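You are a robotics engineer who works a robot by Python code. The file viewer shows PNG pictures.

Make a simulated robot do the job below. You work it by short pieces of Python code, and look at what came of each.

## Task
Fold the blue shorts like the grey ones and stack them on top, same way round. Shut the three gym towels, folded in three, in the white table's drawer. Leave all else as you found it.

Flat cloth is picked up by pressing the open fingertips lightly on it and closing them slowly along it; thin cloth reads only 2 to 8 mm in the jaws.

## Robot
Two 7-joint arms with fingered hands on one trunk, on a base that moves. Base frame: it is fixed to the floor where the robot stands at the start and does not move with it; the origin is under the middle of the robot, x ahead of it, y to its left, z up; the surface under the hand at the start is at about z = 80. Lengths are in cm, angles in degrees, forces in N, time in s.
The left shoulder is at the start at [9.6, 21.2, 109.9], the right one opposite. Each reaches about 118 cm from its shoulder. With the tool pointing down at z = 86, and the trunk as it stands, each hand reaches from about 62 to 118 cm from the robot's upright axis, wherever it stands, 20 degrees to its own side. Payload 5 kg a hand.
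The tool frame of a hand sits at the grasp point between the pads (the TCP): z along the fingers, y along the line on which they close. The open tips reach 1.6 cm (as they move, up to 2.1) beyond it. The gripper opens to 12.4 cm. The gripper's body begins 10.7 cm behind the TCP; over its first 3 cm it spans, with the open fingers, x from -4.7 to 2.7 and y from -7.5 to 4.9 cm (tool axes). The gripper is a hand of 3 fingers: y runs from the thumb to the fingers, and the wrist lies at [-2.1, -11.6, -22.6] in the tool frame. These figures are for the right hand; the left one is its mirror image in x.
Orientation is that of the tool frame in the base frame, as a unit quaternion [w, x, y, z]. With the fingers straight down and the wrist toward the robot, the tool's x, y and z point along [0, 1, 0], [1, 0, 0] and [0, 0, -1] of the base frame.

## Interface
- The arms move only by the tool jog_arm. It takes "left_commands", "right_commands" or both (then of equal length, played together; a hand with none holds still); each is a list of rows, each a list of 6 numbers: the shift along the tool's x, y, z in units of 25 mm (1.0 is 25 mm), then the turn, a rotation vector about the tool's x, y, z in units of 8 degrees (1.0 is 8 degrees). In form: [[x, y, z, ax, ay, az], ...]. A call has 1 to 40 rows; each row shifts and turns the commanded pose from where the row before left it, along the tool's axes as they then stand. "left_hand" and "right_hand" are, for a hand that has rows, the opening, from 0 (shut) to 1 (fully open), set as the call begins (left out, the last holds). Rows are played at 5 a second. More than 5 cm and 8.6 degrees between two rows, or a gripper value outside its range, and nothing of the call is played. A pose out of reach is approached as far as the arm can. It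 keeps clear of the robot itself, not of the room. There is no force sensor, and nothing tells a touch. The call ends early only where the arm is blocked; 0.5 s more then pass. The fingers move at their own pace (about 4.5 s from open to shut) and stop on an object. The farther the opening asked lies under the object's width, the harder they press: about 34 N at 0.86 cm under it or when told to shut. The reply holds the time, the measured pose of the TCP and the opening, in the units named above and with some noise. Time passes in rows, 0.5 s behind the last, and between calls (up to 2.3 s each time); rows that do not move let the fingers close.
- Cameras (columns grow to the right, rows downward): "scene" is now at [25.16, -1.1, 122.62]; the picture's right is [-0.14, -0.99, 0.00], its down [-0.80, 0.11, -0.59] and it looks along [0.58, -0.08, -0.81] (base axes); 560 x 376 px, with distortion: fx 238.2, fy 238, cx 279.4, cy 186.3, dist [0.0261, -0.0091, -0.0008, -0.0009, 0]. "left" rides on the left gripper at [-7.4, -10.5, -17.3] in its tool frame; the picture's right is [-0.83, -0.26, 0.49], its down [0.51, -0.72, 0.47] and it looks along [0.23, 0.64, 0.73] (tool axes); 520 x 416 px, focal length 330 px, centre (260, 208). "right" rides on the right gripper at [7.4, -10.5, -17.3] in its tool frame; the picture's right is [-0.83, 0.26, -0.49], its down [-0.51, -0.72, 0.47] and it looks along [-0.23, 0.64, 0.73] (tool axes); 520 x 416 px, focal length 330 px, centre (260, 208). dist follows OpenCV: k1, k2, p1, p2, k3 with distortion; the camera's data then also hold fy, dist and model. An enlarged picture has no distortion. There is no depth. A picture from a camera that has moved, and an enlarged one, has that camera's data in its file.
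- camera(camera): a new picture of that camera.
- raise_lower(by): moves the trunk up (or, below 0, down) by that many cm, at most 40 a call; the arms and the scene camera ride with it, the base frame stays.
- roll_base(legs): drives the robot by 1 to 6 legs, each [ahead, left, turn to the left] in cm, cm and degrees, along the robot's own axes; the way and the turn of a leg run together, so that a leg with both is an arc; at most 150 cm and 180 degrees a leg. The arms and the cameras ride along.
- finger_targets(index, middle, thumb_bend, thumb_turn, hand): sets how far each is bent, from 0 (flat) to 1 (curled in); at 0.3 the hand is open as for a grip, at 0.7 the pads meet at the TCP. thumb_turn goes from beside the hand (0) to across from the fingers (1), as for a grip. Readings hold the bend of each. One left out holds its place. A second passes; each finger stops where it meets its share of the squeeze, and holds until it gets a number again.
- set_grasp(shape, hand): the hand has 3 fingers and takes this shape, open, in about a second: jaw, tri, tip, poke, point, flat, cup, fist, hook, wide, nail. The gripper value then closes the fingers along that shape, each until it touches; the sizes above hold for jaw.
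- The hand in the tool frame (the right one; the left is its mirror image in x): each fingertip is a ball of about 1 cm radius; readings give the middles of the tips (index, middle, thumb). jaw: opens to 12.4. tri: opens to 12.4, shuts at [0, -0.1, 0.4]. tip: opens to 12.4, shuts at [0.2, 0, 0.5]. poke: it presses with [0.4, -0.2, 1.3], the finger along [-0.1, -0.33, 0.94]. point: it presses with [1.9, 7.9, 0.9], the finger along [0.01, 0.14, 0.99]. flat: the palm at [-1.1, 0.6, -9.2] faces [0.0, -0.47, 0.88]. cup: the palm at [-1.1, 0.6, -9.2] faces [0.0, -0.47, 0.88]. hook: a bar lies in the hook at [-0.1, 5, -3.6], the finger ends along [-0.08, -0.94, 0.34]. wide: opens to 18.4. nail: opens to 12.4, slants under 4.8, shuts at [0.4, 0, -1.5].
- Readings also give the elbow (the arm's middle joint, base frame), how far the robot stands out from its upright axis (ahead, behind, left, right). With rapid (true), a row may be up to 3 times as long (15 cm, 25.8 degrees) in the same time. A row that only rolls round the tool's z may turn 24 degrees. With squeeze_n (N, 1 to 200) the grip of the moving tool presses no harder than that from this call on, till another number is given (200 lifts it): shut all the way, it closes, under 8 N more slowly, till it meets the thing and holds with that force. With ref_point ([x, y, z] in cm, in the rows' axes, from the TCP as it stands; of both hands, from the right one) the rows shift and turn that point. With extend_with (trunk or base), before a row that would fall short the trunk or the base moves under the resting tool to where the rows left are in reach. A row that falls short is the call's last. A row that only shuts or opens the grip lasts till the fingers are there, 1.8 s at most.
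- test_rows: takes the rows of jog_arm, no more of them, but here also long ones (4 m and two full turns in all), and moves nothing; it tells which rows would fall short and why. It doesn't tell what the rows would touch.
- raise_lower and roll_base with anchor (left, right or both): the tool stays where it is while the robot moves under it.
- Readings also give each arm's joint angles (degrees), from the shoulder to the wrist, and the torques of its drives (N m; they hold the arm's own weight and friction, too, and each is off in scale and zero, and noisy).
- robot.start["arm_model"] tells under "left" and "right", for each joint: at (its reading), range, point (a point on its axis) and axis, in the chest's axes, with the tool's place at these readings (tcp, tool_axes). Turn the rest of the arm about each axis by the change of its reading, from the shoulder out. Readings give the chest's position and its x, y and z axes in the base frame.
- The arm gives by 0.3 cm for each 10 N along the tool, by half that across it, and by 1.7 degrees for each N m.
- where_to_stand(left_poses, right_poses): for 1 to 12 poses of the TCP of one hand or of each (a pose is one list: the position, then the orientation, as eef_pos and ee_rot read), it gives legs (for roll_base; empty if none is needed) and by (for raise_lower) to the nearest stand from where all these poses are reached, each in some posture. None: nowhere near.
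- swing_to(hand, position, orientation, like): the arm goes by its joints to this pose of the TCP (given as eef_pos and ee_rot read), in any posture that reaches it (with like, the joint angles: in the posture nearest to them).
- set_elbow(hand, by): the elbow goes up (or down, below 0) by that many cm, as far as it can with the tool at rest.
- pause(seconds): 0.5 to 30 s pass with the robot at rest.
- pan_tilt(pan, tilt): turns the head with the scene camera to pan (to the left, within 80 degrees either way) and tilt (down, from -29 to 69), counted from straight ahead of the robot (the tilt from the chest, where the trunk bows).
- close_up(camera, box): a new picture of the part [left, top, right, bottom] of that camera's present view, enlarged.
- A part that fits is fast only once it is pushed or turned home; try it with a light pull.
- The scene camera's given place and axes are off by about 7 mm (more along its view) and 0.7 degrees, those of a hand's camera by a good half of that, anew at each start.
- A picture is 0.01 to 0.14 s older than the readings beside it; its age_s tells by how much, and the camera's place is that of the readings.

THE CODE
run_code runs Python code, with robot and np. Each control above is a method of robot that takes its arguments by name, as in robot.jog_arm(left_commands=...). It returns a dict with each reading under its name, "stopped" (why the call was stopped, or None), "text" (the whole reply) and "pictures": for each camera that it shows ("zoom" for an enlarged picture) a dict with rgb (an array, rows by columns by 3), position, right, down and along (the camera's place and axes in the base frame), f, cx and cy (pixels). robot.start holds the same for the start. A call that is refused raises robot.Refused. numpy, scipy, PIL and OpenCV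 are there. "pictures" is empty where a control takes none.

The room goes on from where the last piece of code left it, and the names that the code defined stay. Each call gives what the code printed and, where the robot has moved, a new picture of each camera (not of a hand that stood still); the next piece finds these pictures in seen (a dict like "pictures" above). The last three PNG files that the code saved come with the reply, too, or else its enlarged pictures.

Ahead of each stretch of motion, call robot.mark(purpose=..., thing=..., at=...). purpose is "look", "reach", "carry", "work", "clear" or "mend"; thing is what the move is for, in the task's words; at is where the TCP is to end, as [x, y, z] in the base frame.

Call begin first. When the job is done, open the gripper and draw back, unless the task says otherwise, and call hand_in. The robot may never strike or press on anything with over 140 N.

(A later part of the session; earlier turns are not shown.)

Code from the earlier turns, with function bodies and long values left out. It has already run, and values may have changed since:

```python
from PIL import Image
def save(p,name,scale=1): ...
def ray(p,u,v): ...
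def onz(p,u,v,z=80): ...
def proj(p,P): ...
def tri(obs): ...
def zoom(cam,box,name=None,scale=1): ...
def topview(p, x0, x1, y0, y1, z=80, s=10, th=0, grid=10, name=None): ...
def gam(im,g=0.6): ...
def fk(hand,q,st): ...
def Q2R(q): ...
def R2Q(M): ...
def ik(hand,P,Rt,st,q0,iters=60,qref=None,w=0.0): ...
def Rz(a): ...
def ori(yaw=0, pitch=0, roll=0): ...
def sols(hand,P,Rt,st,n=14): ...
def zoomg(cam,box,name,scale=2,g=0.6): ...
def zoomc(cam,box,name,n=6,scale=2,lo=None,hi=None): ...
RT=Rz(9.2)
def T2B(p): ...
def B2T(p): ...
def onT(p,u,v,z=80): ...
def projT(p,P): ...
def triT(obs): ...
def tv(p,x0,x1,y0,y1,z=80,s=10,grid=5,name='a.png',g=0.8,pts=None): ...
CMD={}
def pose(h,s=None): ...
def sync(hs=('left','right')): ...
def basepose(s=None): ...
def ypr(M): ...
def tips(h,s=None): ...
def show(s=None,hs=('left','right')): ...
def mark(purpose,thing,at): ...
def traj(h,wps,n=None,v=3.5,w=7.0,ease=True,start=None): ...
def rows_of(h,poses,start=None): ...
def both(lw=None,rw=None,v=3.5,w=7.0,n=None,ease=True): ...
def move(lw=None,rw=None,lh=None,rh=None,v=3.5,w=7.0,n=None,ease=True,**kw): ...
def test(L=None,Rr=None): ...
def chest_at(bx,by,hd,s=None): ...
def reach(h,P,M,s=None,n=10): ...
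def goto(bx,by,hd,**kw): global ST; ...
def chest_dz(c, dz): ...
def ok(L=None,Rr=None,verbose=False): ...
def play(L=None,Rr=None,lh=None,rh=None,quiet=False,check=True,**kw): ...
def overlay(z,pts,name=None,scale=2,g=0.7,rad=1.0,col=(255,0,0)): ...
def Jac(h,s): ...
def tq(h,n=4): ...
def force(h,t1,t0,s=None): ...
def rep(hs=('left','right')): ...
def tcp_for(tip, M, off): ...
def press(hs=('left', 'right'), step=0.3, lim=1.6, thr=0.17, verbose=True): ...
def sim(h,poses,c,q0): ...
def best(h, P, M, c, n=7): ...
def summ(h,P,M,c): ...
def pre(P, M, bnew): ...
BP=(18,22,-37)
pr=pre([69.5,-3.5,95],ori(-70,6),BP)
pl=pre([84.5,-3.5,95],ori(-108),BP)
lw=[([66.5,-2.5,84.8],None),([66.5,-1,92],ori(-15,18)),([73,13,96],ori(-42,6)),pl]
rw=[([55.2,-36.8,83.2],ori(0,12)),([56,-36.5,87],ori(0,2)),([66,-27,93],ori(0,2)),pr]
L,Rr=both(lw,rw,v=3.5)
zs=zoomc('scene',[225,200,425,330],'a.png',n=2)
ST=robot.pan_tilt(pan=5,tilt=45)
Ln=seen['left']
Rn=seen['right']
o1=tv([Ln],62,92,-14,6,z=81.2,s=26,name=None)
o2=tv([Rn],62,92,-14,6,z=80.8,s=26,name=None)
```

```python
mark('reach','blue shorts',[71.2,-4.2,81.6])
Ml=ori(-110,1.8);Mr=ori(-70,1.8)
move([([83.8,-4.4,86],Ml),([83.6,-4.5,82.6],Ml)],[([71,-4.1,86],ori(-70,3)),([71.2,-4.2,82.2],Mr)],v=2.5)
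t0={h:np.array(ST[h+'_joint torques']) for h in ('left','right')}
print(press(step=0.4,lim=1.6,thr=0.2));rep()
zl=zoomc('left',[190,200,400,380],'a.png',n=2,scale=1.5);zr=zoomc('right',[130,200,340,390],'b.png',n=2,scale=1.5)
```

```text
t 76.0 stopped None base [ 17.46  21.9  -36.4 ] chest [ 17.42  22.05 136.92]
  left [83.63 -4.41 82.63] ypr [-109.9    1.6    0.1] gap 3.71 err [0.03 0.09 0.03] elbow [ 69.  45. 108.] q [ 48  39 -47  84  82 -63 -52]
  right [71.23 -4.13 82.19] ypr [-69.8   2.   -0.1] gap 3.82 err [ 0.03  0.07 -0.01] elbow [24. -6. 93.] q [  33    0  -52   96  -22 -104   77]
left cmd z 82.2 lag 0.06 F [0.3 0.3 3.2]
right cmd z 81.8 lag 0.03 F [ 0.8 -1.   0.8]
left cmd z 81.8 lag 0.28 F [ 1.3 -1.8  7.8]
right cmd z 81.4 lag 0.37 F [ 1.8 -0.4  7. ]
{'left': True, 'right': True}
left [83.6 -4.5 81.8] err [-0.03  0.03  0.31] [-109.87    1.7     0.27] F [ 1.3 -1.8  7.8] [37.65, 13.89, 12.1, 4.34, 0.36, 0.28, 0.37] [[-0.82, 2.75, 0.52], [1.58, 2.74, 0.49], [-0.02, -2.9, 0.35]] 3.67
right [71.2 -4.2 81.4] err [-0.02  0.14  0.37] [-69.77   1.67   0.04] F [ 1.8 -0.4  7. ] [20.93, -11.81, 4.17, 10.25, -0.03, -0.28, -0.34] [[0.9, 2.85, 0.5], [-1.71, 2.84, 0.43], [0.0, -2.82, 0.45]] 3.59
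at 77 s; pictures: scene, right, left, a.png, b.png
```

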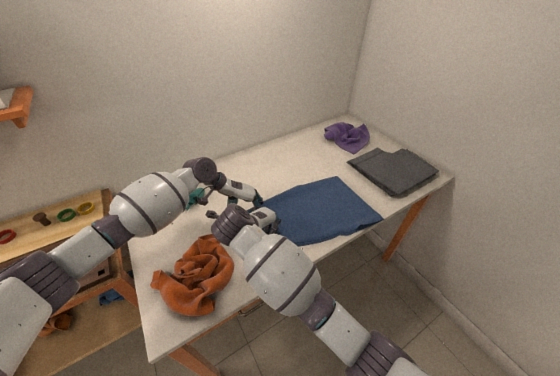

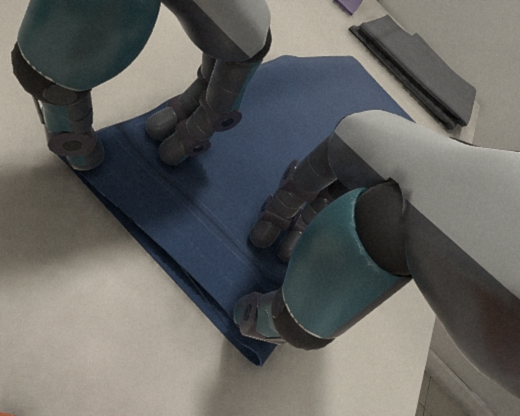

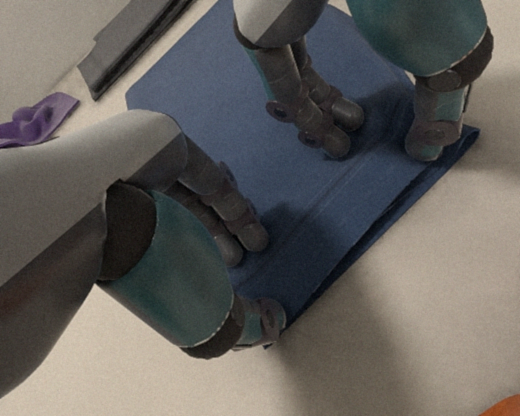

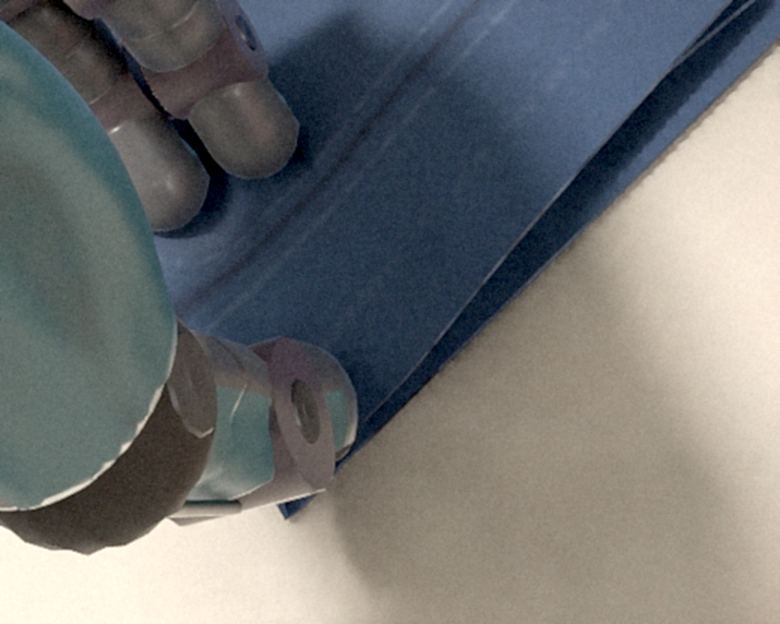

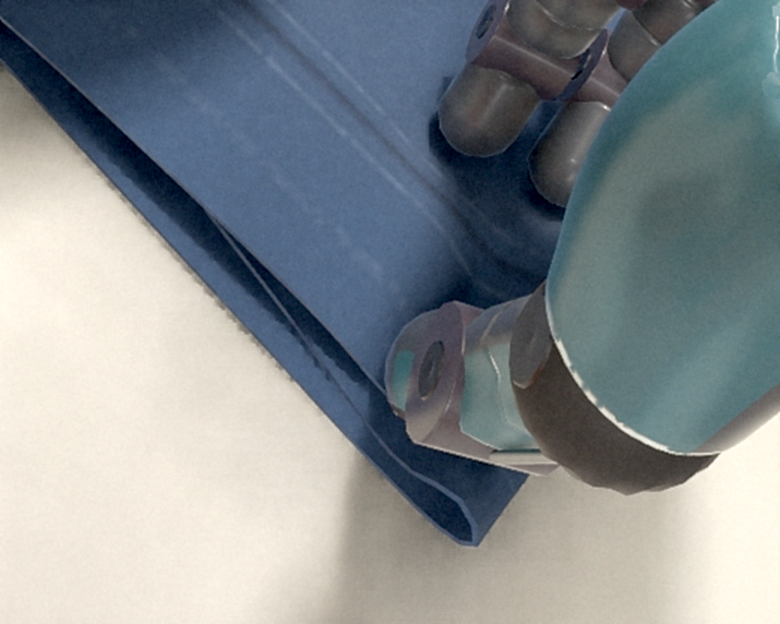

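```python
play([CMD['left']]*8,[CMD['right']]*8,lh=0,rh=0,check=False);print(ST['left_fingertips'],ST['right_fingertips'])
mark('carry','blue shorts',[71.2,-12,98])
move([([83.6,-6,87],ori(-110,4)),([83.6,-12,97],ori(-108,10))],[([71.2,-5.7,86.6],ori(-70,5)),([71.2,-11.7,96.7],ori(-68,14))],v=2.5)
zl=zoomc('left',[190,150,520,416],'a.png',n=2,scale=1.5);zr=zoomc('right',[0,130,340,416],'b.png',n=2,scale=1.5)
```

```text
t 79.6 stopped None base [ 17.46  21.9  -36.4 ] chest [ 17.31  22.1  136.9 ]
  left [83.48 -4.52 82.16] ypr [-110.     1.9    0.2] gap 0.73 err [-0.12 -0.02  0.36] elbow [ 69.  45. 107.] q [ 48  39 -47  83  82 -62 -52]
  right [71.25 -4.18 81.77] ypr [-69.7   1.9   0.2] gap 0.22 err [0.05 0.02 0.37] elbow [24. -6. 93.] q [  32    1  -51   96  -22 -103   77]
[[-0.77, 1.52, 0.64], [1.61, 1.78, 0.48], [-0.07, -0.81, 0.35]] [[0.88, 0.18, 0.5], [-1.63, 0.72, 0.54], [0.05, -2.0, 0.4]]
t 81.9 stopped None base [ 17.46  21.91 -36.4 ] chest [ 17.5   22.04 136.91]
  left [ 83.61 -11.94  97.  ] ypr [-108.     9.7    0.2] gap 0.49 err [ 0.01  0.06 -0.  ] elbow [ 72.  41. 110.] q [ 56  37 -43  88  84 -66 -43]
  right [ 71.29 -11.69  96.74] ypr [-68.1  14.1   0. ] gap 0.0 err [0.09 0.01 0.04] elbow [ 27. -13.  96.] q [  41    5  -51  108  -26 -112   68]
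at 82 s; pictures: scene, right, left, a.png, b.png
```

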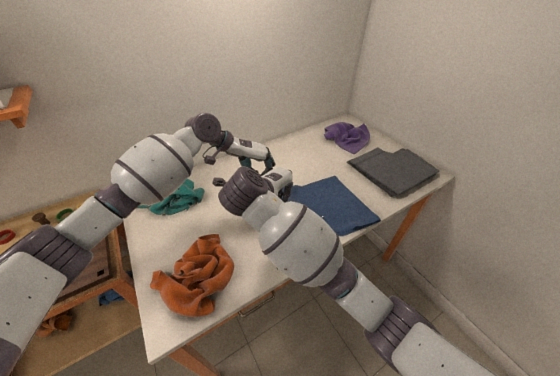

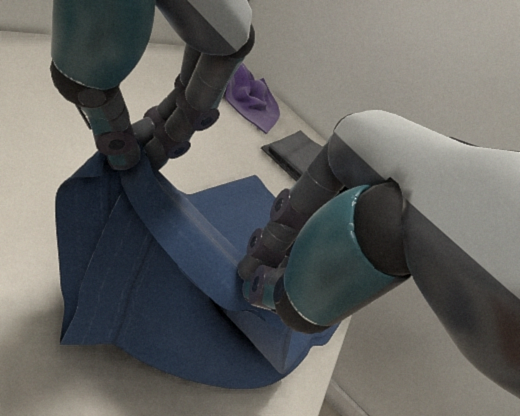

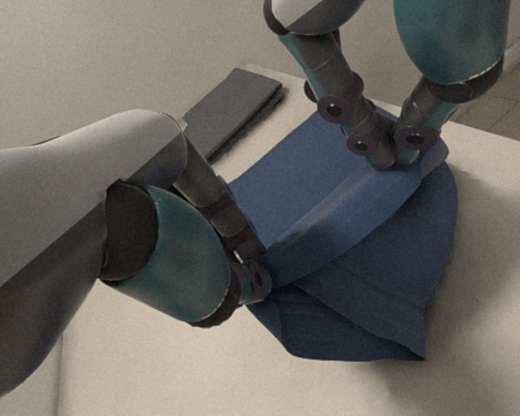

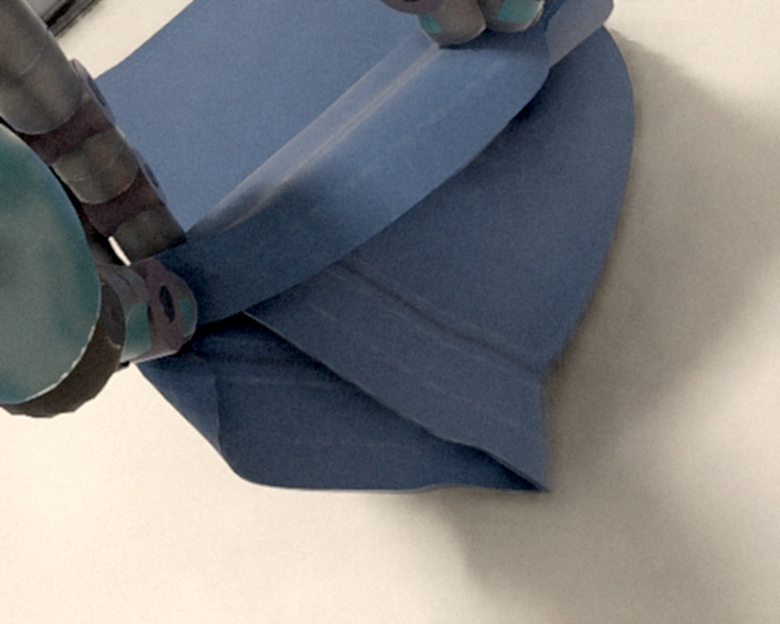

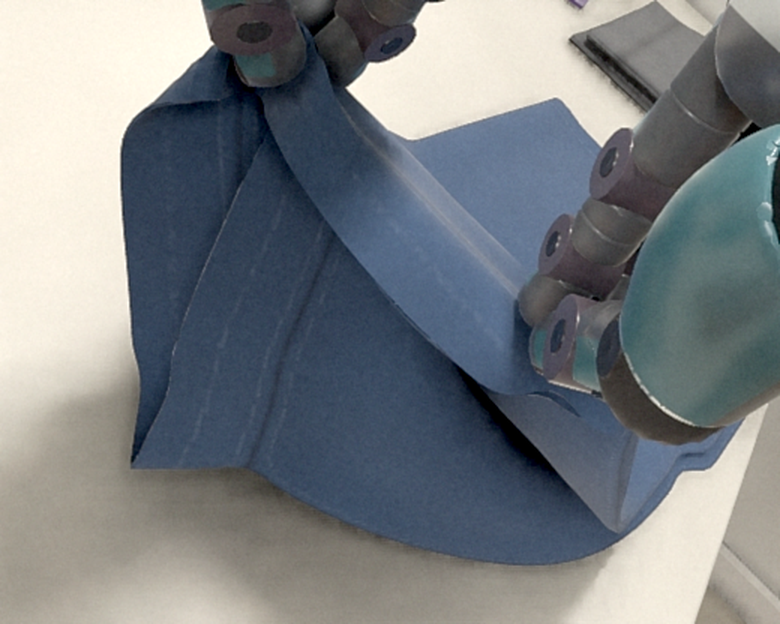

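```python
Ln=seen['left'];Rn=seen['right']
print('low corner',triT([(zl,548/1.5,490/1.5),(zr,132/1.5,468/1.5)]))
print('low band end',triT([(zl,545/1.5,372/1.5),(zr,250/1.5,468/1.5)]))
print('back panel bulge',triT([(zl,243/1.5,480/1.5),(zr,125/1.5,135/1.5)]))
print('inner hem',onT(Rn,255,175,80.8))
```

```text
low corner (array([79.15, -7.53, 79.76]), array([0.5, 0.5]))
low band end (array([ 76.06, -10.17,  80.77]), array([0.51, 0.51]))
back panel bulge (array([85.89, -9.48, 91.08]), array([0.36, 0.36]))
inner hem [ 82.7  -47.53  80.8 ]
at 82 s; pictures: none, as the robot has not moved
```

```python
mark('mend','blue shorts',[73,-2,83])
move([([86,-7,93.5],ori(-109,8)),([87,-3.5,88],ori(-110,6))],[([73.6,-6.7,93.5],ori(-69,11)),([74.6,-3.2,89],ori(-70,8))],v=2)
```

```text
t 84.2 stopped None base [ 17.46  21.9  -36.4 ] chest [ 17.46  22.05 136.93]
  left [87.04 -3.37 87.96] ypr [-109.9    6.    -0. ] gap 0.49 err [ 0.04  0.13 -0.04] elbow [ 70.  46. 109.] q [ 50  41 -43  83  88 -65 -55]
  right [74.66 -3.19 88.99] ypr [-69.9   8.2  -0. ] gap 0.0 err [ 0.06  0.01 -0.01] elbow [29. -8. 96.] q [  40   -1  -56   96  -23 -110   78]
at 84 s; pictures: scene, right, left
```

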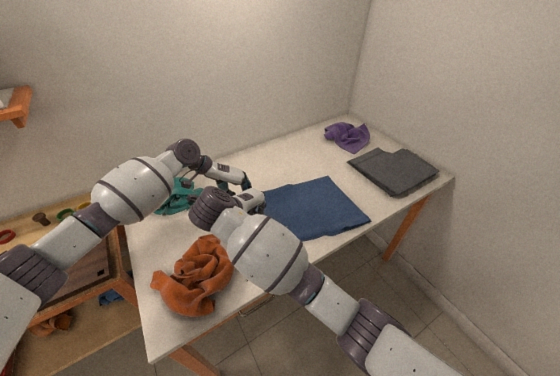

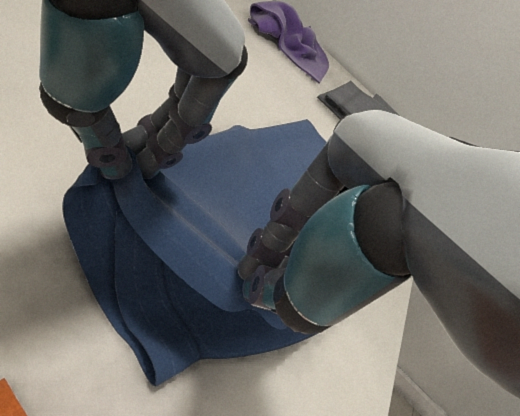

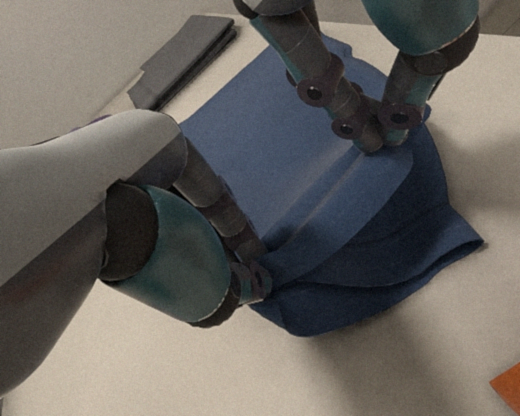

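```python
move([([87.3,-1.5,82.7],ori(-110,3))],[([74.6,-1.3,82.5],ori(-70,3))],v=1.5,quiet=True)
L,Rr=both([([87.3,-0.7,82.8],None)],[([74.6,-0.5,82.6],None)],n=6,ease=False);play(L,Rr,lh=0.4,rh=0.4,quiet=True)
move([([87.5,0,90],None)],[([74.3,0,90],ori(-68,6))],v=2.5)
zl=zoomc('left',[190,150,520,416],'a.png',n=2,scale=1.5);zr=zoomc('right',[0,100,340,416],'b.png',n=2,scale=1.5)
```

```text
t 89.2 stopped None base [ 17.46  21.9  -36.4 ] chest [ 17.49  22.03 136.87]
  left [87.49  0.11 90.  ] ypr [-110.2    2.9    0. ] gap 5.14 err [-0.01  0.11 -0.  ] elbow [ 71.  49. 111.] q [ 50  45 -42  86  87 -68 -53]
  right [74.38  0.06 90.  ] ypr [-68.1   6.    0. ] gap 4.91 err [ 0.08  0.06 -0.  ] elbow [31. -8. 97.] q [  42   -2  -60   97  -18 -113   80]
at 89 s; pictures: scene, right, left, a.png, b.png
```

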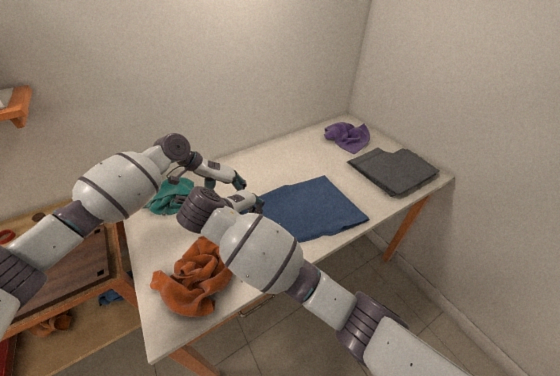

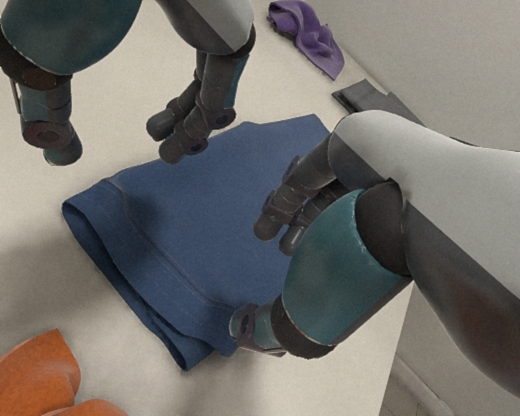

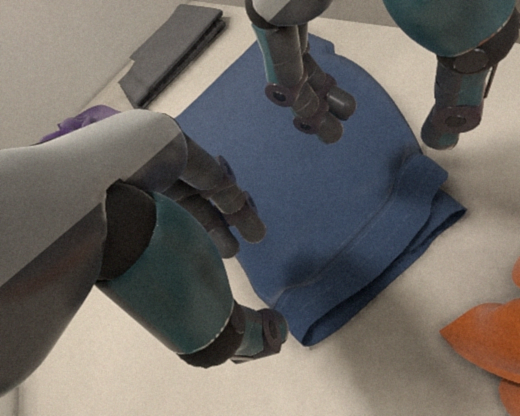

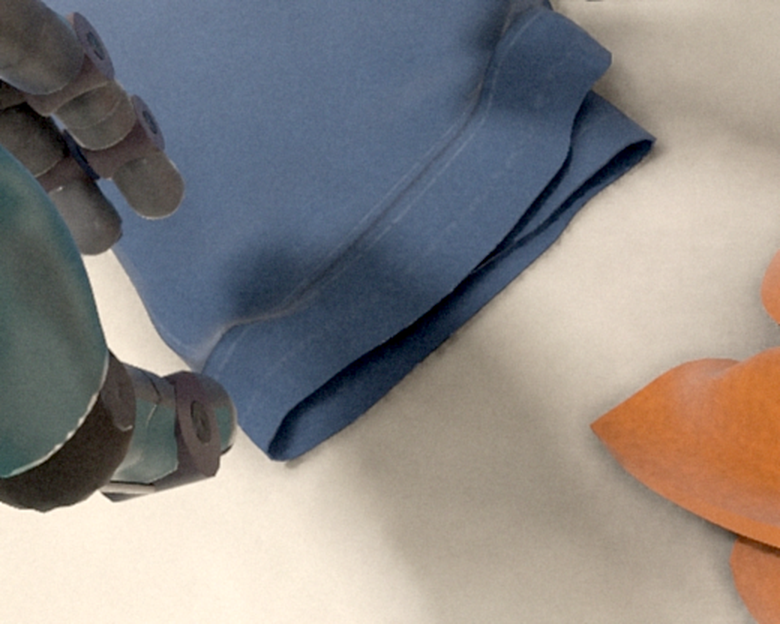

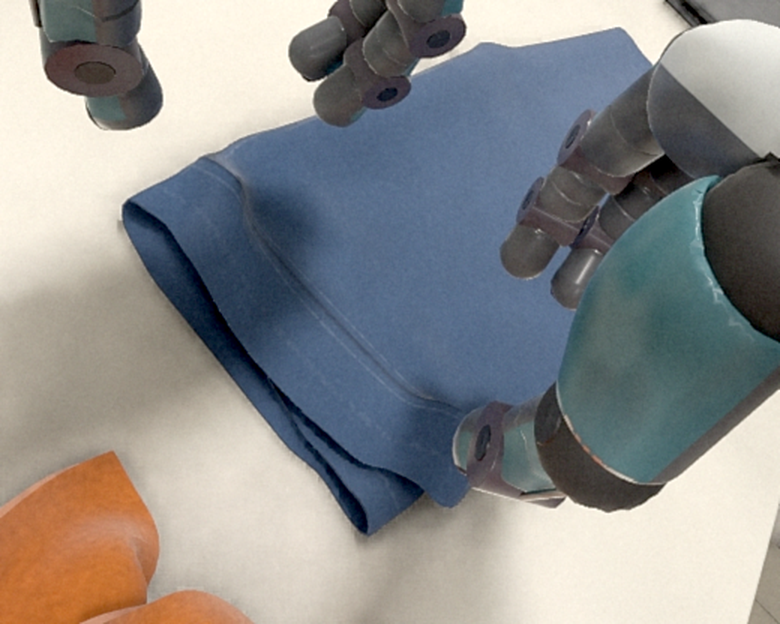

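```python
Ln=seen['left'];Rn=seen['right'];zs=zoom('scene',[240,160,390,260])
o1=tv([Rn],52,100,-52,10,z=80.6,s=10,name=None);o2=tv([zs],52,100,-52,10,z=80.8,s=10,name=None)
Image.fromarray(np.hstack([o1,o2])).save('a.png');tv([Ln],52,100,-52,10,z=81,s=10,name='b.png')
```

```text
at 89 s; pictures: a.png, b.png
```

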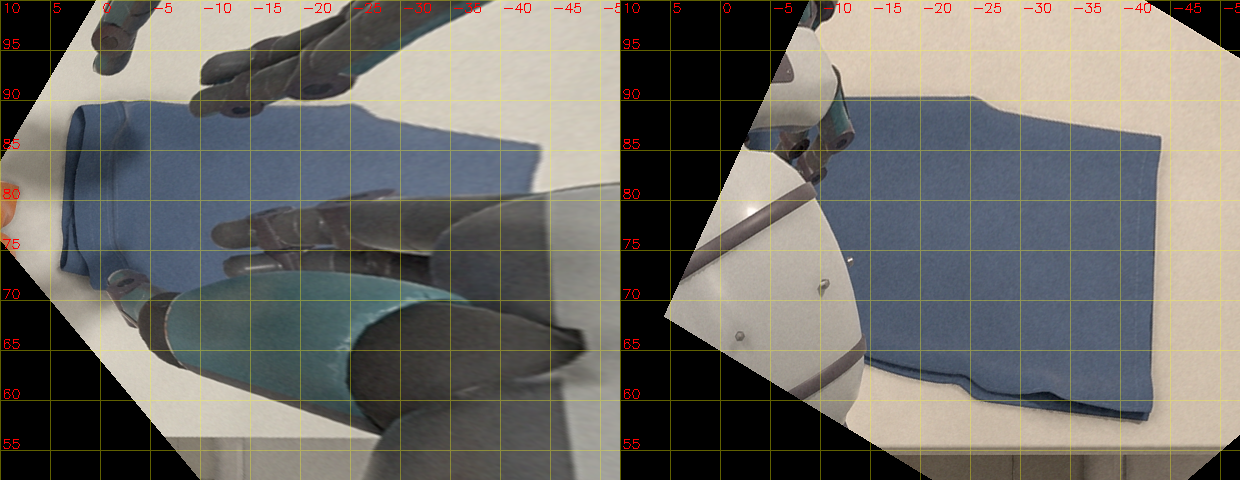

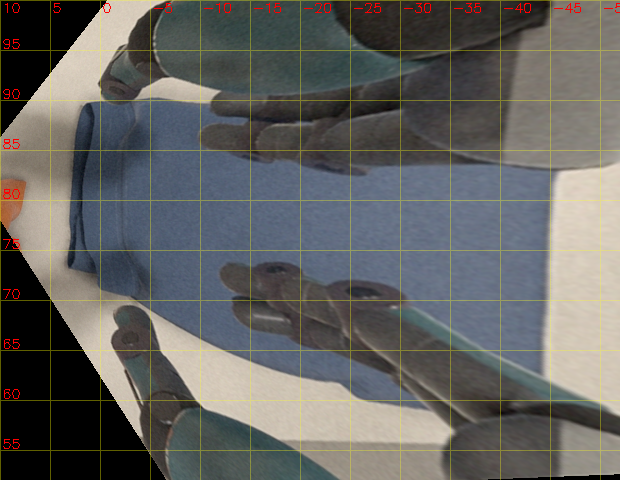

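```python
BR=(7,-14,-6);thb=[0,-3.5,0.33]
piv=np.array([79,-25.5,0]);aL=np.array([78.5,-6.5,0]);aR=np.array([73,-37,0])
def rotposes(z_l,z_r,n=22):
    L=[];Rr=[]
    for u in np.linspace(0,1,n+1)[1:]:
        s=u-0.5*np.sin(2*np.pi*u)/(2*np.pi);A=Rz(90*s)
        Ml=ori(-65+50*s,18);Mr=ori(-20+55*s,18)
        L.append((tcp_for(piv+A@(aL-piv)+[0,0,z_l],Ml,thb),Ml));Rr.append((tcp_for(piv+A@(aR-piv)+[0,0,z_r],Mr,thb),Mr))
    return L,Rr
Ml=ori(-65,18);Mr=ori(-20,18)
pl=pre(tcp_for(aL+[0,0,90],Ml,thb),Ml,BR);pr=pre(tcp_for(aR+[0,0,90],Mr,thb),Mr,BR);print(pl[0],ypr(pl[1]),pr[0],ypr(pr[1]))
L,Rr=both([pl],[([70,-12,93],ori(-62,12)),pr]);print(ok(L,Rr,verbose=True))
c0={'chest position':ST['chest position'],'chest axes':ST['chest axes']};c=chest_at(*BR)
La,Ra=rotposes(81.5,81.1)
for h,s,s2 in (('left',L,La),('right',Rr,Ra)):
    o=sim(h,s,c0,ST[h+'_joint angles']);o2=sim(h,s2,c,o[-1][0])
    print(h,o[-1][0].round(),[(x[0].round(),round(x[1],1),x[2][3].round()) for x in o2[::7]])
```

```text
[ 82.62 -11.02  91.4 ] [-95.4  18.    0. ] [ 64.8  -33.82  91.4 ] [-50.4  18.    0. ]
every row is in reach
True
left [ 44.  39. -39.  93.  79. -50. -37.] [(array([ 40.,  36., -40.,  87.,  80., -44., -43.]), np.float64(0.0), array([ 36.,  31., 103.])), (array([ 28.,  38., -37., 104.,  48., -40.,  -9.]), np.float64(0.0), array([ 28.,  33., 100.])), (array([ 12.,  16., -30., 116.,   1., -55.,  17.]), np.float64(0.0), array([17., 18., 90.])), (array([  9.,   2., -32., 113., -21., -60.,  25.]), np.float64(0.0), array([13.,  6., 89.]))]
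right [ 41.  36. -48. 110.  -3. -78.  67.] [(array([ 37.,  35., -51., 102.,  -8., -68.,  70.]), np.float64(0.0), array([ 24., -62., 101.])), (array([ 44.,  38., -54.,  94.,   4., -50.,  58.]), np.float64(0.0), array([ 27., -64., 105.])), (array([ 63.,  35., -73.,  76.,  38., -24.,  28.]), np.float64(0.0), array([ 37., -63., 112.])), (array([ 77.,  30., -95.,  65.,  90., -11., -13.]), np.float64(0.0), array([ 44., -60., 119.]))]
at 89 s; pictures: scene
```

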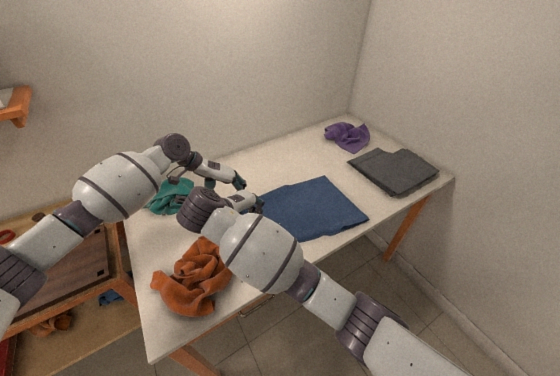

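```python
def rotposes(z_l,z_r,n=24):
    L=[];Rr=[]
    for u in np.linspace(0,1,n+1)[1:]:
        s=u-0.5*np.sin(2*np.pi*u)/(2*np.pi);A=Rz(90*s)
        Ml=ori(-65+50*s,18);Mr=ori(-20+45*s,18-5*s)
        L.append((tcp_for(piv+A@(aL-piv)+[0,0,z_l],Ml,thb),Ml));Rr.append((tcp_for(piv+A@(aR-piv)+[0,0,z_r],Mr,thb),Mr))
    return L,Rr
mark('mend','blue shorts',tcp_for(aR+[0,0,81.2],Mr,thb))
play(L,Rr,quiet=True);goto(*BR)
ST=robot.pan_tilt(pan=-8,tilt=50)
move([(tcp_for(aL+[0,0,82.0],Ml,thb),Ml)],[(tcp_for(aR+[0,0,81.6],Mr,thb),Mr)],v=2.5)
t0={h:np.array(ST[h+'_joint torques']) for h in ('left','right')}
print(press(step=0.35,lim=1.4,thr=0.17));print(tips('left'),tips('right'))
```

```text
t 96.4 stopped None base [  6.7  -14.71  -5.8 ] chest [  6.94 -14.59 136.89]
  left [79.84 -9.53 91.36] ypr [-64.6  17.7   0. ] gap 5.14 err [0. 0. 0.] elbow [ 38.  32. 106.] q [ 45  39 -40  93  79 -49 -36]
  right [ 76.25 -38.25  91.37] ypr [-19.4  17.9   0. ] gap 4.91 err [0. 0. 0.] elbow [ 26. -64. 103.] q [ 41  36 -48 110  -3 -77  66]
t 98.9 stopped None base [  6.7  -14.72  -5.8 ] chest [  6.91 -14.53 136.9 ]
  left [79.82 -9.38 83.35] ypr [-65.2  17.9   0. ] gap 5.13 err [-0.05  0.04 -0.05] elbow [ 36.  30. 104.] q [ 41  36 -41  86  82 -46 -46]
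  right [ 75.99 -38.07  83.  ] ypr [-20.   17.9  -0. ] gap 4.92 err [-0.04  0.03  0.  ] elbow [ 25. -63. 101.] q [ 37  34 -51 103  -9 -71  71]
left cmd z 83.05 lag 0.17 F [ 1.4 -0.4  1.9]
right cmd z 82.65 lag 0.06 F [0.6 0.  0.2]
right cmd z 82.3 lag 0.17 F [0.2 1.1 2.4]
right cmd z 81.95 lag 0.44 F [-1.2  0.3  7.7]
{'left': True, 'right': True}
[[ 80.38 -12.83  83.74]
 [ 82.53 -11.8   83.9 ]
 [ 78.38  -6.43  81.76]] [[ 79.36 -38.38  82.97]
 [ 78.56 -40.58  82.93]
 [ 72.89 -36.86  81.05]]
at 101 s; pictures: scene, right, left
```

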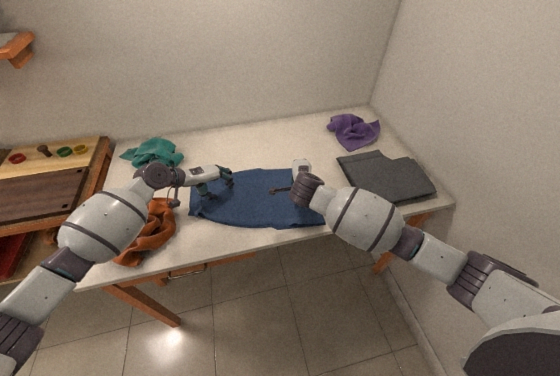

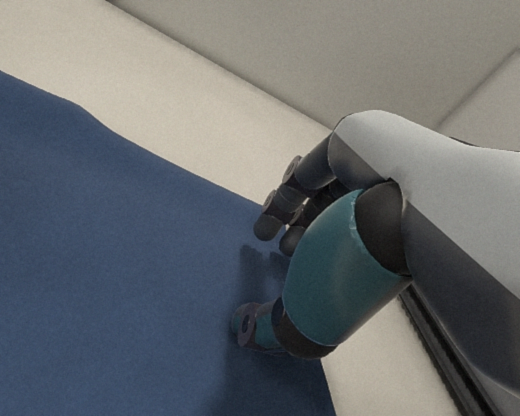

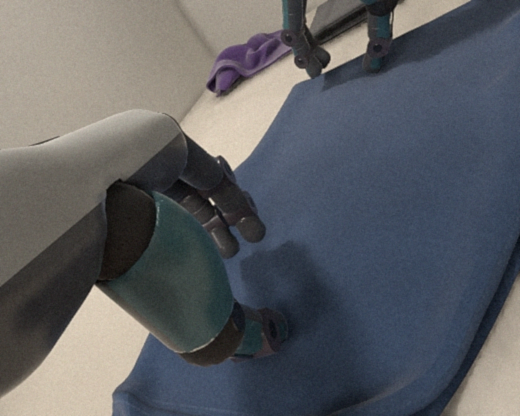

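```python
La,Ra=rotposes(81.35,80.55)
mark('work','blue shorts',Ra[-1][0])
assert ok(La,Ra)
play(La[:12],Ra[:12]);rep()
```

```text
t 103.9 stopped None base [  6.7  -14.72  -5.8 ] chest [  6.74 -14.53 136.93]
  left [ 67.65 -14.32  83.15] ypr [-40.3  17.6   0.4] gap 5.12 err [-0.03  0.17  0.4 ] elbow [23. 28. 95.] q [ 19  30 -32 112  27 -47   5]
  right [ 86.02 -37.69  82.31] ypr [ 2.7 15.2 -0.1] gap 4.98 err [-0.15  0.04  0.51] elbow [ 32. -64. 106.] q [ 50  35 -57  86  14 -45  49]
left [ 67.68 -14.49  82.75] err [-0.03  0.17  0.4 ] [-40.31  17.64   0.35] F [13.9  1.6  7. ] [20.96, 8.27, 6.14, 7.51, 0.58, 0.7, 0.63] [[-0.9, 3.39, 0.53], [1.48, 3.4, 0.38], [0.04, -3.57, 0.47]] 5.12
right [ 86.17 -37.73  81.8 ] err [-0.15  0.04  0.51] [ 2.68 15.18 -0.11] F [-12.6  -1.5   8.8] [32.42, 5.99, 10.22, 7.55, -0.16, 0.25, -0.16] [[0.8, 3.37, 0.46], [-1.54, 3.36, 0.49], [0.01, -3.65, 0.48]] 4.98
at 104 s; pictures: scene, right, left
```

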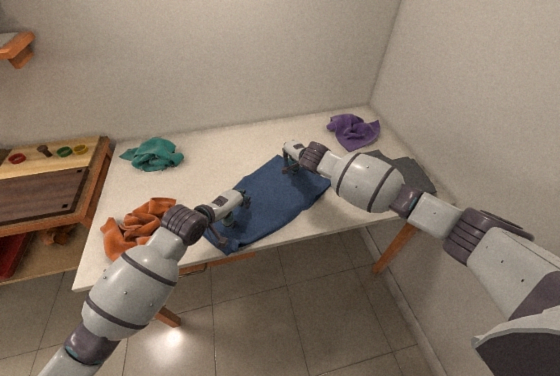

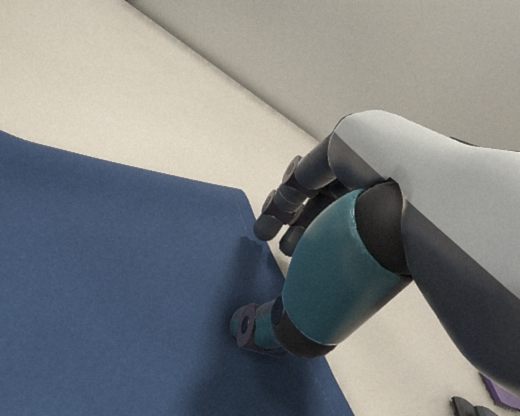

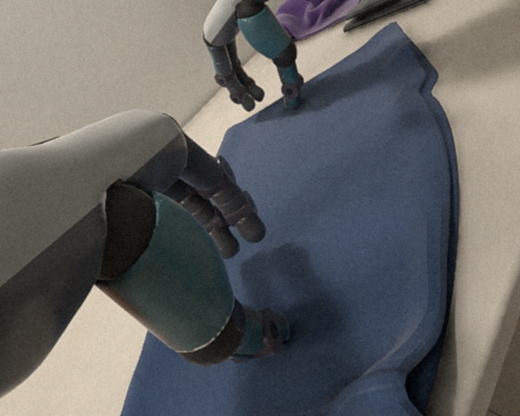

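```python
play(La[12:],Ra[12:],quiet=True)
mark('clear','blue shorts',[66,-45,95])
move([(CMD['left'][0]+[0,0,5],None),([55,-8,93],ori(-18,30))],[(CMD['right'][0]+[0,0,6],None),([78,-44,94],ori(20,22)),([60,-47,93],ori(18,30))],v=3.5)
zs=zoomc('scene',[205,145,365,285],'a.png',n=2);tv([zs],42,104,-62,-5,z=80.8,s=14,name='b.png')
```

```text
t 111.0 stopped None base [  6.7  -14.72  -5.8 ] chest [  6.94 -14.56 136.91]
  left [55.01 -7.96 92.92] ypr [-18.1  29.8   0.3] gap 5.12 err [ 0.01  0.04 -0.08] elbow [ 7. 33. 97.] q [ -3  36 -27 139 -16 -52  42]
  right [ 59.97 -46.97  93.05] ypr [18.1 29.9  0. ] gap 5.06 err [-0.03  0.03  0.05] elbow [  6. -80. 119.] q [ 11  70 -33 125  -5 -23  66]
at 111 s; pictures: scene, right, left, a.png, b.png
```

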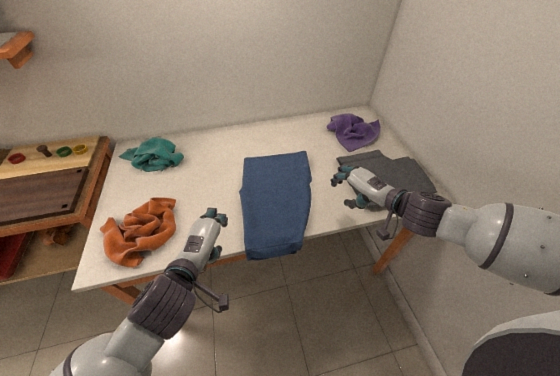

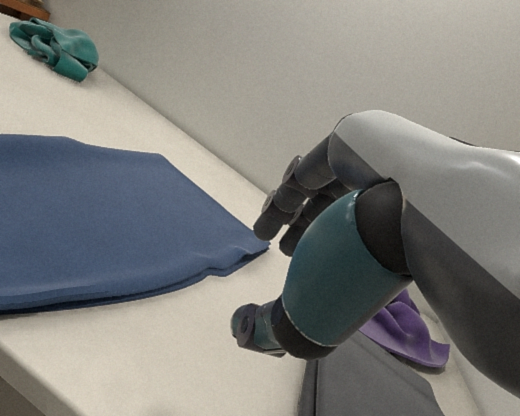

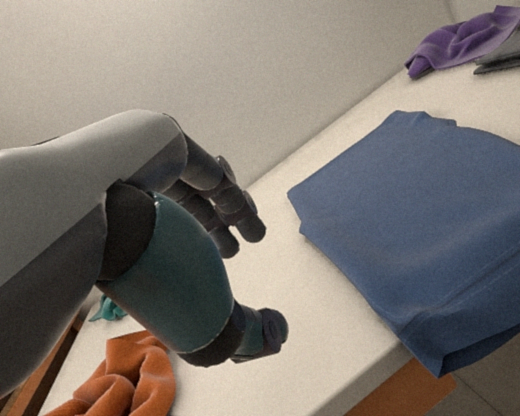

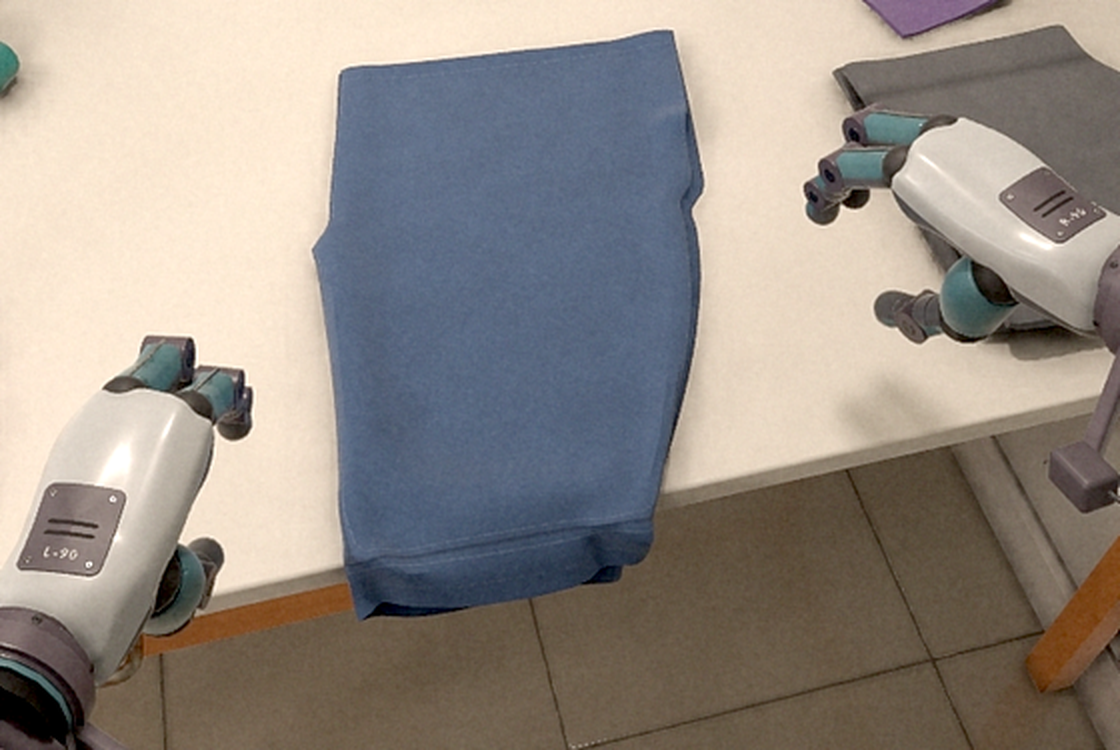

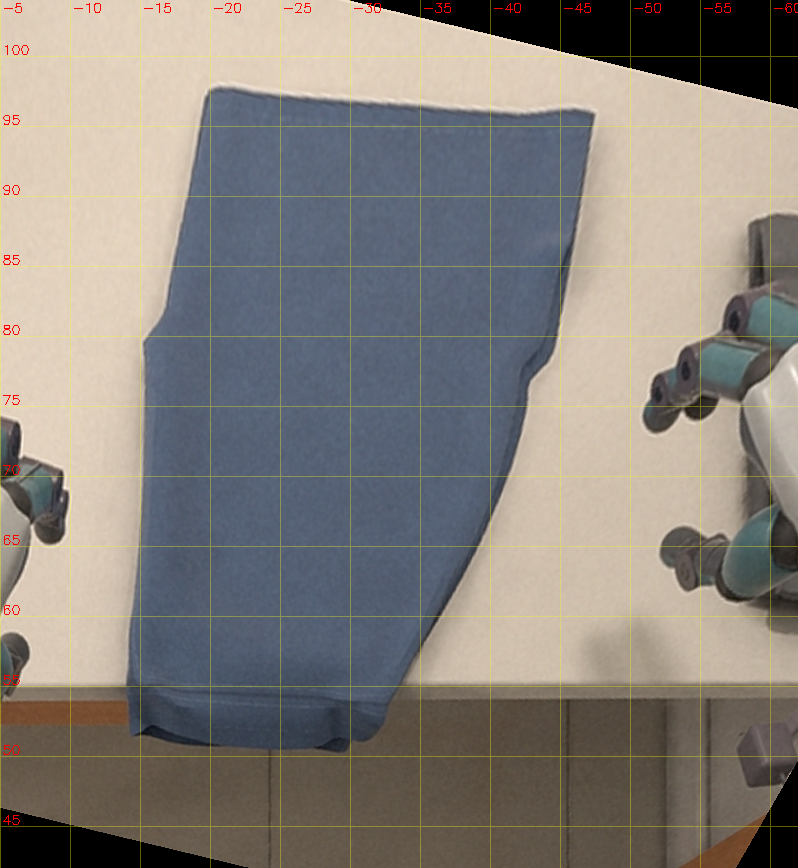

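```python
Ln=seen['left'];zs2=zoomc('scene',[240,232,312,272],'a.png',n=3);zl=zoomc('left',[390,270,520,400],'b.png',n=3,scale=1.5)
```

```text
at 111 s; pictures: a.png, b.png
```

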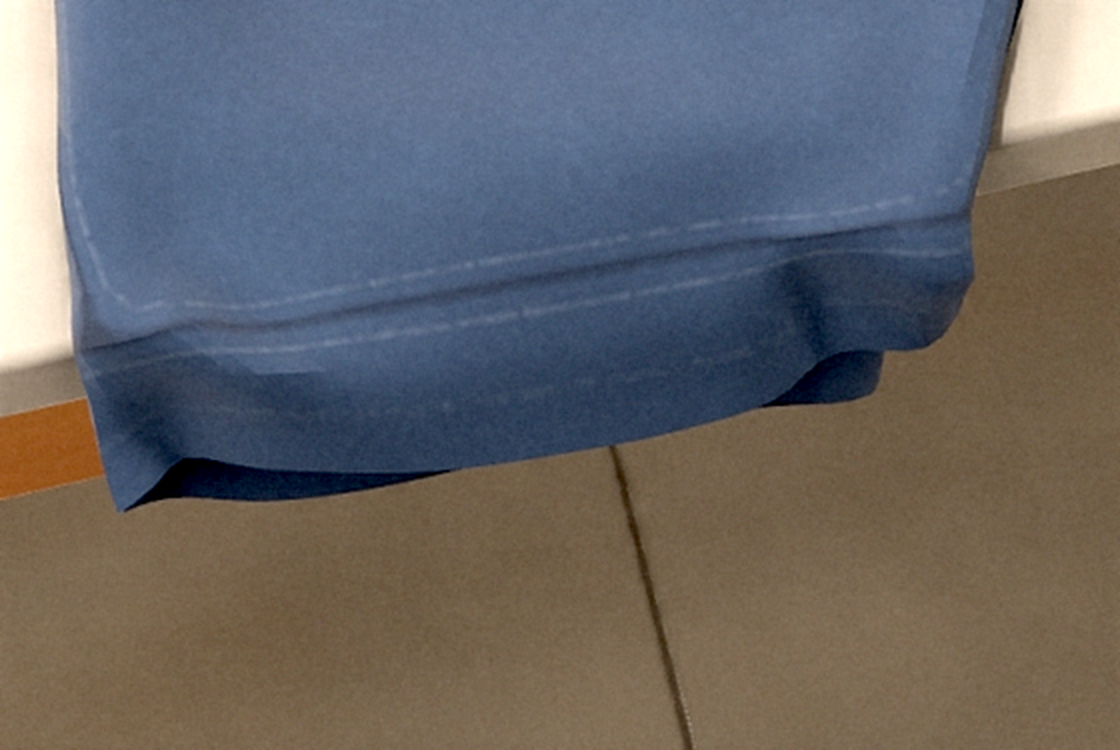

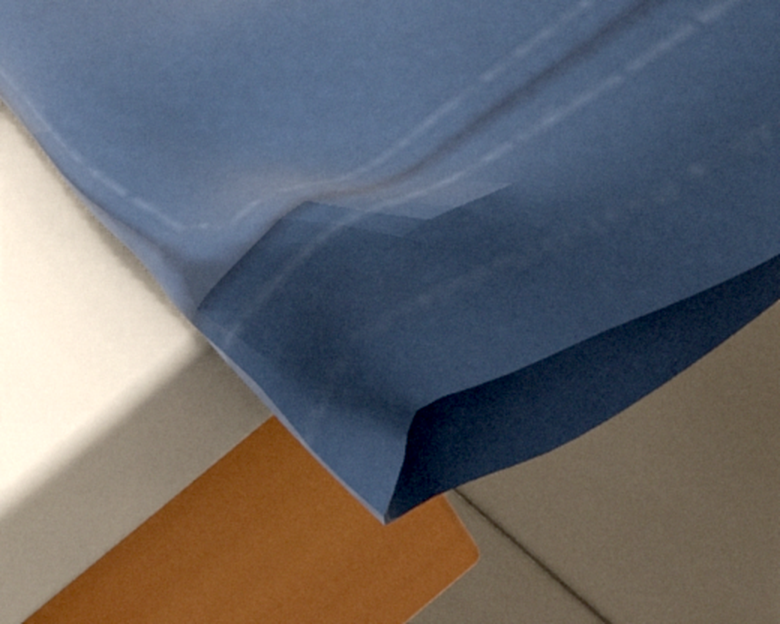

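```python
print(triT([(zs2,122/2,511/2),(zl,386/1.5,521/1.5)]),triT([(zs2,185/2,458/2),(zl,414/1.5,410/1.5)]))
print('right lower corner',onT(zs2,878/2,390/2,78.3),'top corner',onT(zs2,935/2,345/2,79.5),onT(zs2,970/2,285/2,81))
Ml=ori(0,75,-15);Mr=ori(0,75,15)
def wts(lp,rp):
    f=lambda ps:[[float(x) for x in np.r_[T2B(p),R2Q(RT@M)]] for p,M in ps]
    a={}
    if lp: a['left_poses']=f(lp)
    if rp: a['right_poses']=f(rp)
    print(robot.where_to_stand(**a)['text'])
wts([([53.5,-17.2,80],Ml),([47,-17.2,80],Ml)],[([53.5,-28.3,80],Mr),([47,-28.3,80],Mr)])
for b in ((6.7,-14.7,-5.8),(-2,-12,-10),(-10,-8,-13)):
    c=chest_at(*b);print(b);print('  L',summ('left',[53.3,-17.2,80],Ml,c));print('  R',summ('right',[53.3,-28.3,80],Mr,c))
for b in ((16,-15,-28),(14,-22,-22)):
    c=chest_at(*b);print(b)
    for X,z,pp in ((84,130,35),(58,108,20),(84,86,-12)):
        print('  L',X,z,summ('left',[X,-61.5,z],ori(0,pp,-15),c));print('  R',X,z,summ('right',[X,-72.6,z],ori(0,pp,15),c))
```

```text
(array([ 52.62, -14.13,  78.5 ]), array([0.36, 0.36])) (array([ 53.21, -15.59,  79.06]), array([0.37, 0.37]))
right lower corner [ 51.32 -30.3   78.3 ] top corner [ 51.49 -31.52  79.5 ] [ 51.94 -32.31  81.  ]
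legs: []
by: 0.0
(6.7, -14.7, -5.8)
  L [ 7. 24. 92.]..[-9. -7. 95.] q[  15   32  -71   96 -108  -74  127]
  R [-11. -37.  92.]..[ 10. -66. 100.] q[-15 -12  10  97 -43  51  41]
(-2, -12, -10)
  L [-1. 18. 90.]..[15. 27. 94.] q[   5   21  -44   91 -122  -56  136]
  R [-12. -35.  89.]..[  1. -61.  97.] q[ -2  10 -14  89  -7  39  18]
(-10, -8, -13)
  L [-6. 13. 89.]..[12. 26. 93.] q[  13   17  -43   83 -119  -55  136]
  R [-12. -32.  89.]..[  9. -59. 106.] q[ 10  13 -21  79   2  39  16]
(16, -15, -28)
  L 84 130 [ 52. -27. 107.]..[ 65. -18. 115.] q[ 65  -4 -40  97 -26 -95  56]
  R 84 130 [ 34. -65. 110.]..[ 25. -75. 117.] q[ 64  34 -21  88  71 -58  -5]
  L 58 108 [ 33. -21.  95.]..[ 68. -23. 138.] q[  36  -13  -53  109  -43 -104   63]
  R 58 108 [  8. -63.  98.]..[ -4. -79. 124.] q[ 25  61 -11 112  84 -48  -5]
  L 84 86 [ 49. -20. 100.]..[ 56. -15. 102.] q[ 49  -5 -29  69   0 -81  64]
  R 84 86 [ 37. -61. 109.]..[ 36. -65. 112.] q[ 64  20 -36  47  59 -70 -15]
(14, -22, -22)
  L 84 130 [ 50. -29. 106.]..[ 63. -18. 114.] q[ 63  -3 -40 102 -22 -93  54]
  R 84 130 [ 35. -70. 108.]..[ 26. -82. 116.] q[ 59  36 -18  97  64 -58   5]
  L 58 108 [ 32. -23.  93.]..[ 68. -21. 135.] q[  36   -8  -56  117  -36 -106   63]
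  R 58 108 [  7. -69.  96.]..[ -3. -88. 130.] q[ 13  64  -3 122  74 -45   9]
  L 84 86 [ 45. -24.  99.]..[ 54. -17. 101.] q[ 47  -4 -31  73   3 -81  60]
  R 84 86 [ 35. -66. 105.]..[ 34. -72. 109.] q[ 58  25 -34  60  57 -71  -4]
at 111 s; pictures: scene
```

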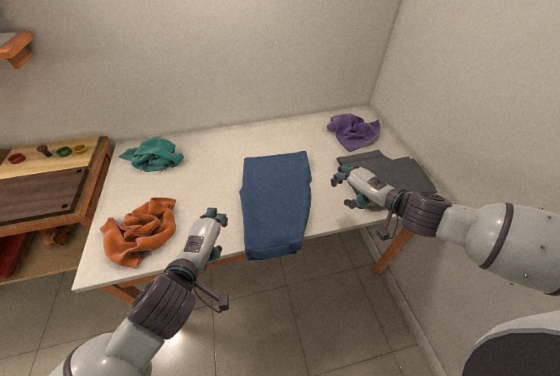

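```python
Ml=ori(-4,64,-14);Mr=ori(-2,64,16)
lw=[([49,-14,87],ori(-8,50,-8)),([47.5,-17.1,80.6],Ml),([51,-17.1,80.2],Ml)]
rw=[([50,-36,88],ori(5,48,10)),([47.5,-28.3,80.6],Mr),([51,-28.3,80.2],Mr)]
L,Rr=both(lw,rw,v=3);print(ok(L,Rr,verbose=True))
c0={'chest position':ST['chest position'],'chest axes':ST['chest axes']}
for h,s in (('left',L),('right',Rr)):
    o=sim(h,s,c0,ST[h+'_joint angles'])
    for x in o[::2]: print(h,x[0].round(),round(x[1],1),x[2][3].round(),x[2][5].round())
```

```text
every row is in reach
True
left [ -5.  35. -27. 139. -18. -50.  43.] 0.0 [ 6. 33. 97.] [ 35.   0. 106.]
left [-14.  27. -26. 136. -34. -38.  48.] 0.0 [-2. 28. 96.] [ 31.  -2. 102.]
left [-24.  12. -21. 130. -56. -18.  58.] 0.0 [-12.  18.  96.] [27. -4. 95.]
left [-31. -17.  -4. 120. -64.  19.  52.] 0.0 [-18.  -5. 100.] [25. -6. 88.]
left [-29. -18.  -2. 109. -42.  34.  30.] 0.0 [-16.  -6.  99.] [24. -8. 80.]
left [-25. -18.  -1. 106. -41.  34.  30.] 0.0 [-14.  -6.  97.] [26. -8. 79.]
right [  7.  69. -30. 126.  -9. -23.  68.] 0.0 [  5. -80. 118.] [ 39. -55. 106.]
right [ -8.  60. -19. 129. -25. -22.  74.] 0.0 [ -2. -76. 112.] [ 34. -51. 103.]
right [-19.  42. -12. 129. -40. -14.  74.] 0.0 [-11. -66. 103.] [ 29. -47.  97.]
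right [-25.  16.  -4. 124. -54.   6.  71.] 0.0 [-18. -47.  97.] [ 25. -42.  91.]
right [-26.  -8.   5. 113. -53.  33.  55.] 0.0 [-18. -27.  96.] [ 23. -37.  82.]
right [-22. -11.   7. 107. -50.  38.  51.] 0.0 [-14. -25.  95.] [ 26. -36.  79.]
at 111 s; pictures: scene
```

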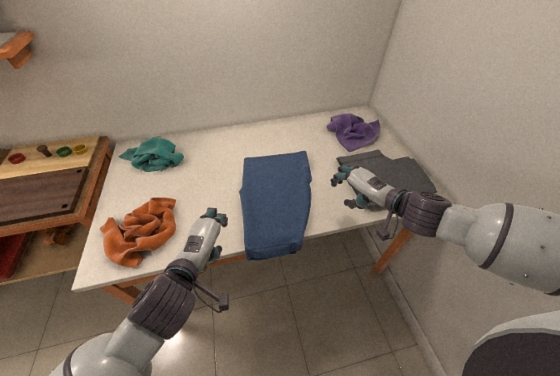

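```python
mark('reach','blue shorts',[54.3,-28.3,80.8])
play(L,Rr,lh=0.55,rh=0.55)
print(tips('left'),tips('right'))
```

```text
t 115.9 stopped None base [  6.69 -14.72  -5.8 ] chest [  6.89 -14.55 136.91]
  left [ 50.93 -17.03  80.13] ypr [ -4.7  64.  -13.4] gap 6.61 err [-0.07  0.07 -0.07] elbow [ 2. 26. 94.] q [  -7   26  -44  106 -117  -46  129]
  right [ 50.99 -28.18  80.21] ypr [-1.8 64.  15.8] gap 6.6 err [-0.01  0.12  0.01] elbow [-14. -44.  94.] q [-19  13 -14 107   6  27   6]
[[ 52.97 -18.2   83.93]
 [ 53.65 -15.85  83.74]
 [ 49.18 -17.    75.91]] [[ 53.24 -27.34  84.09]
 [ 53.66 -29.68  83.79]
 [ 49.27 -28.07  76.03]]
at 116 s; pictures: scene, right, left
```

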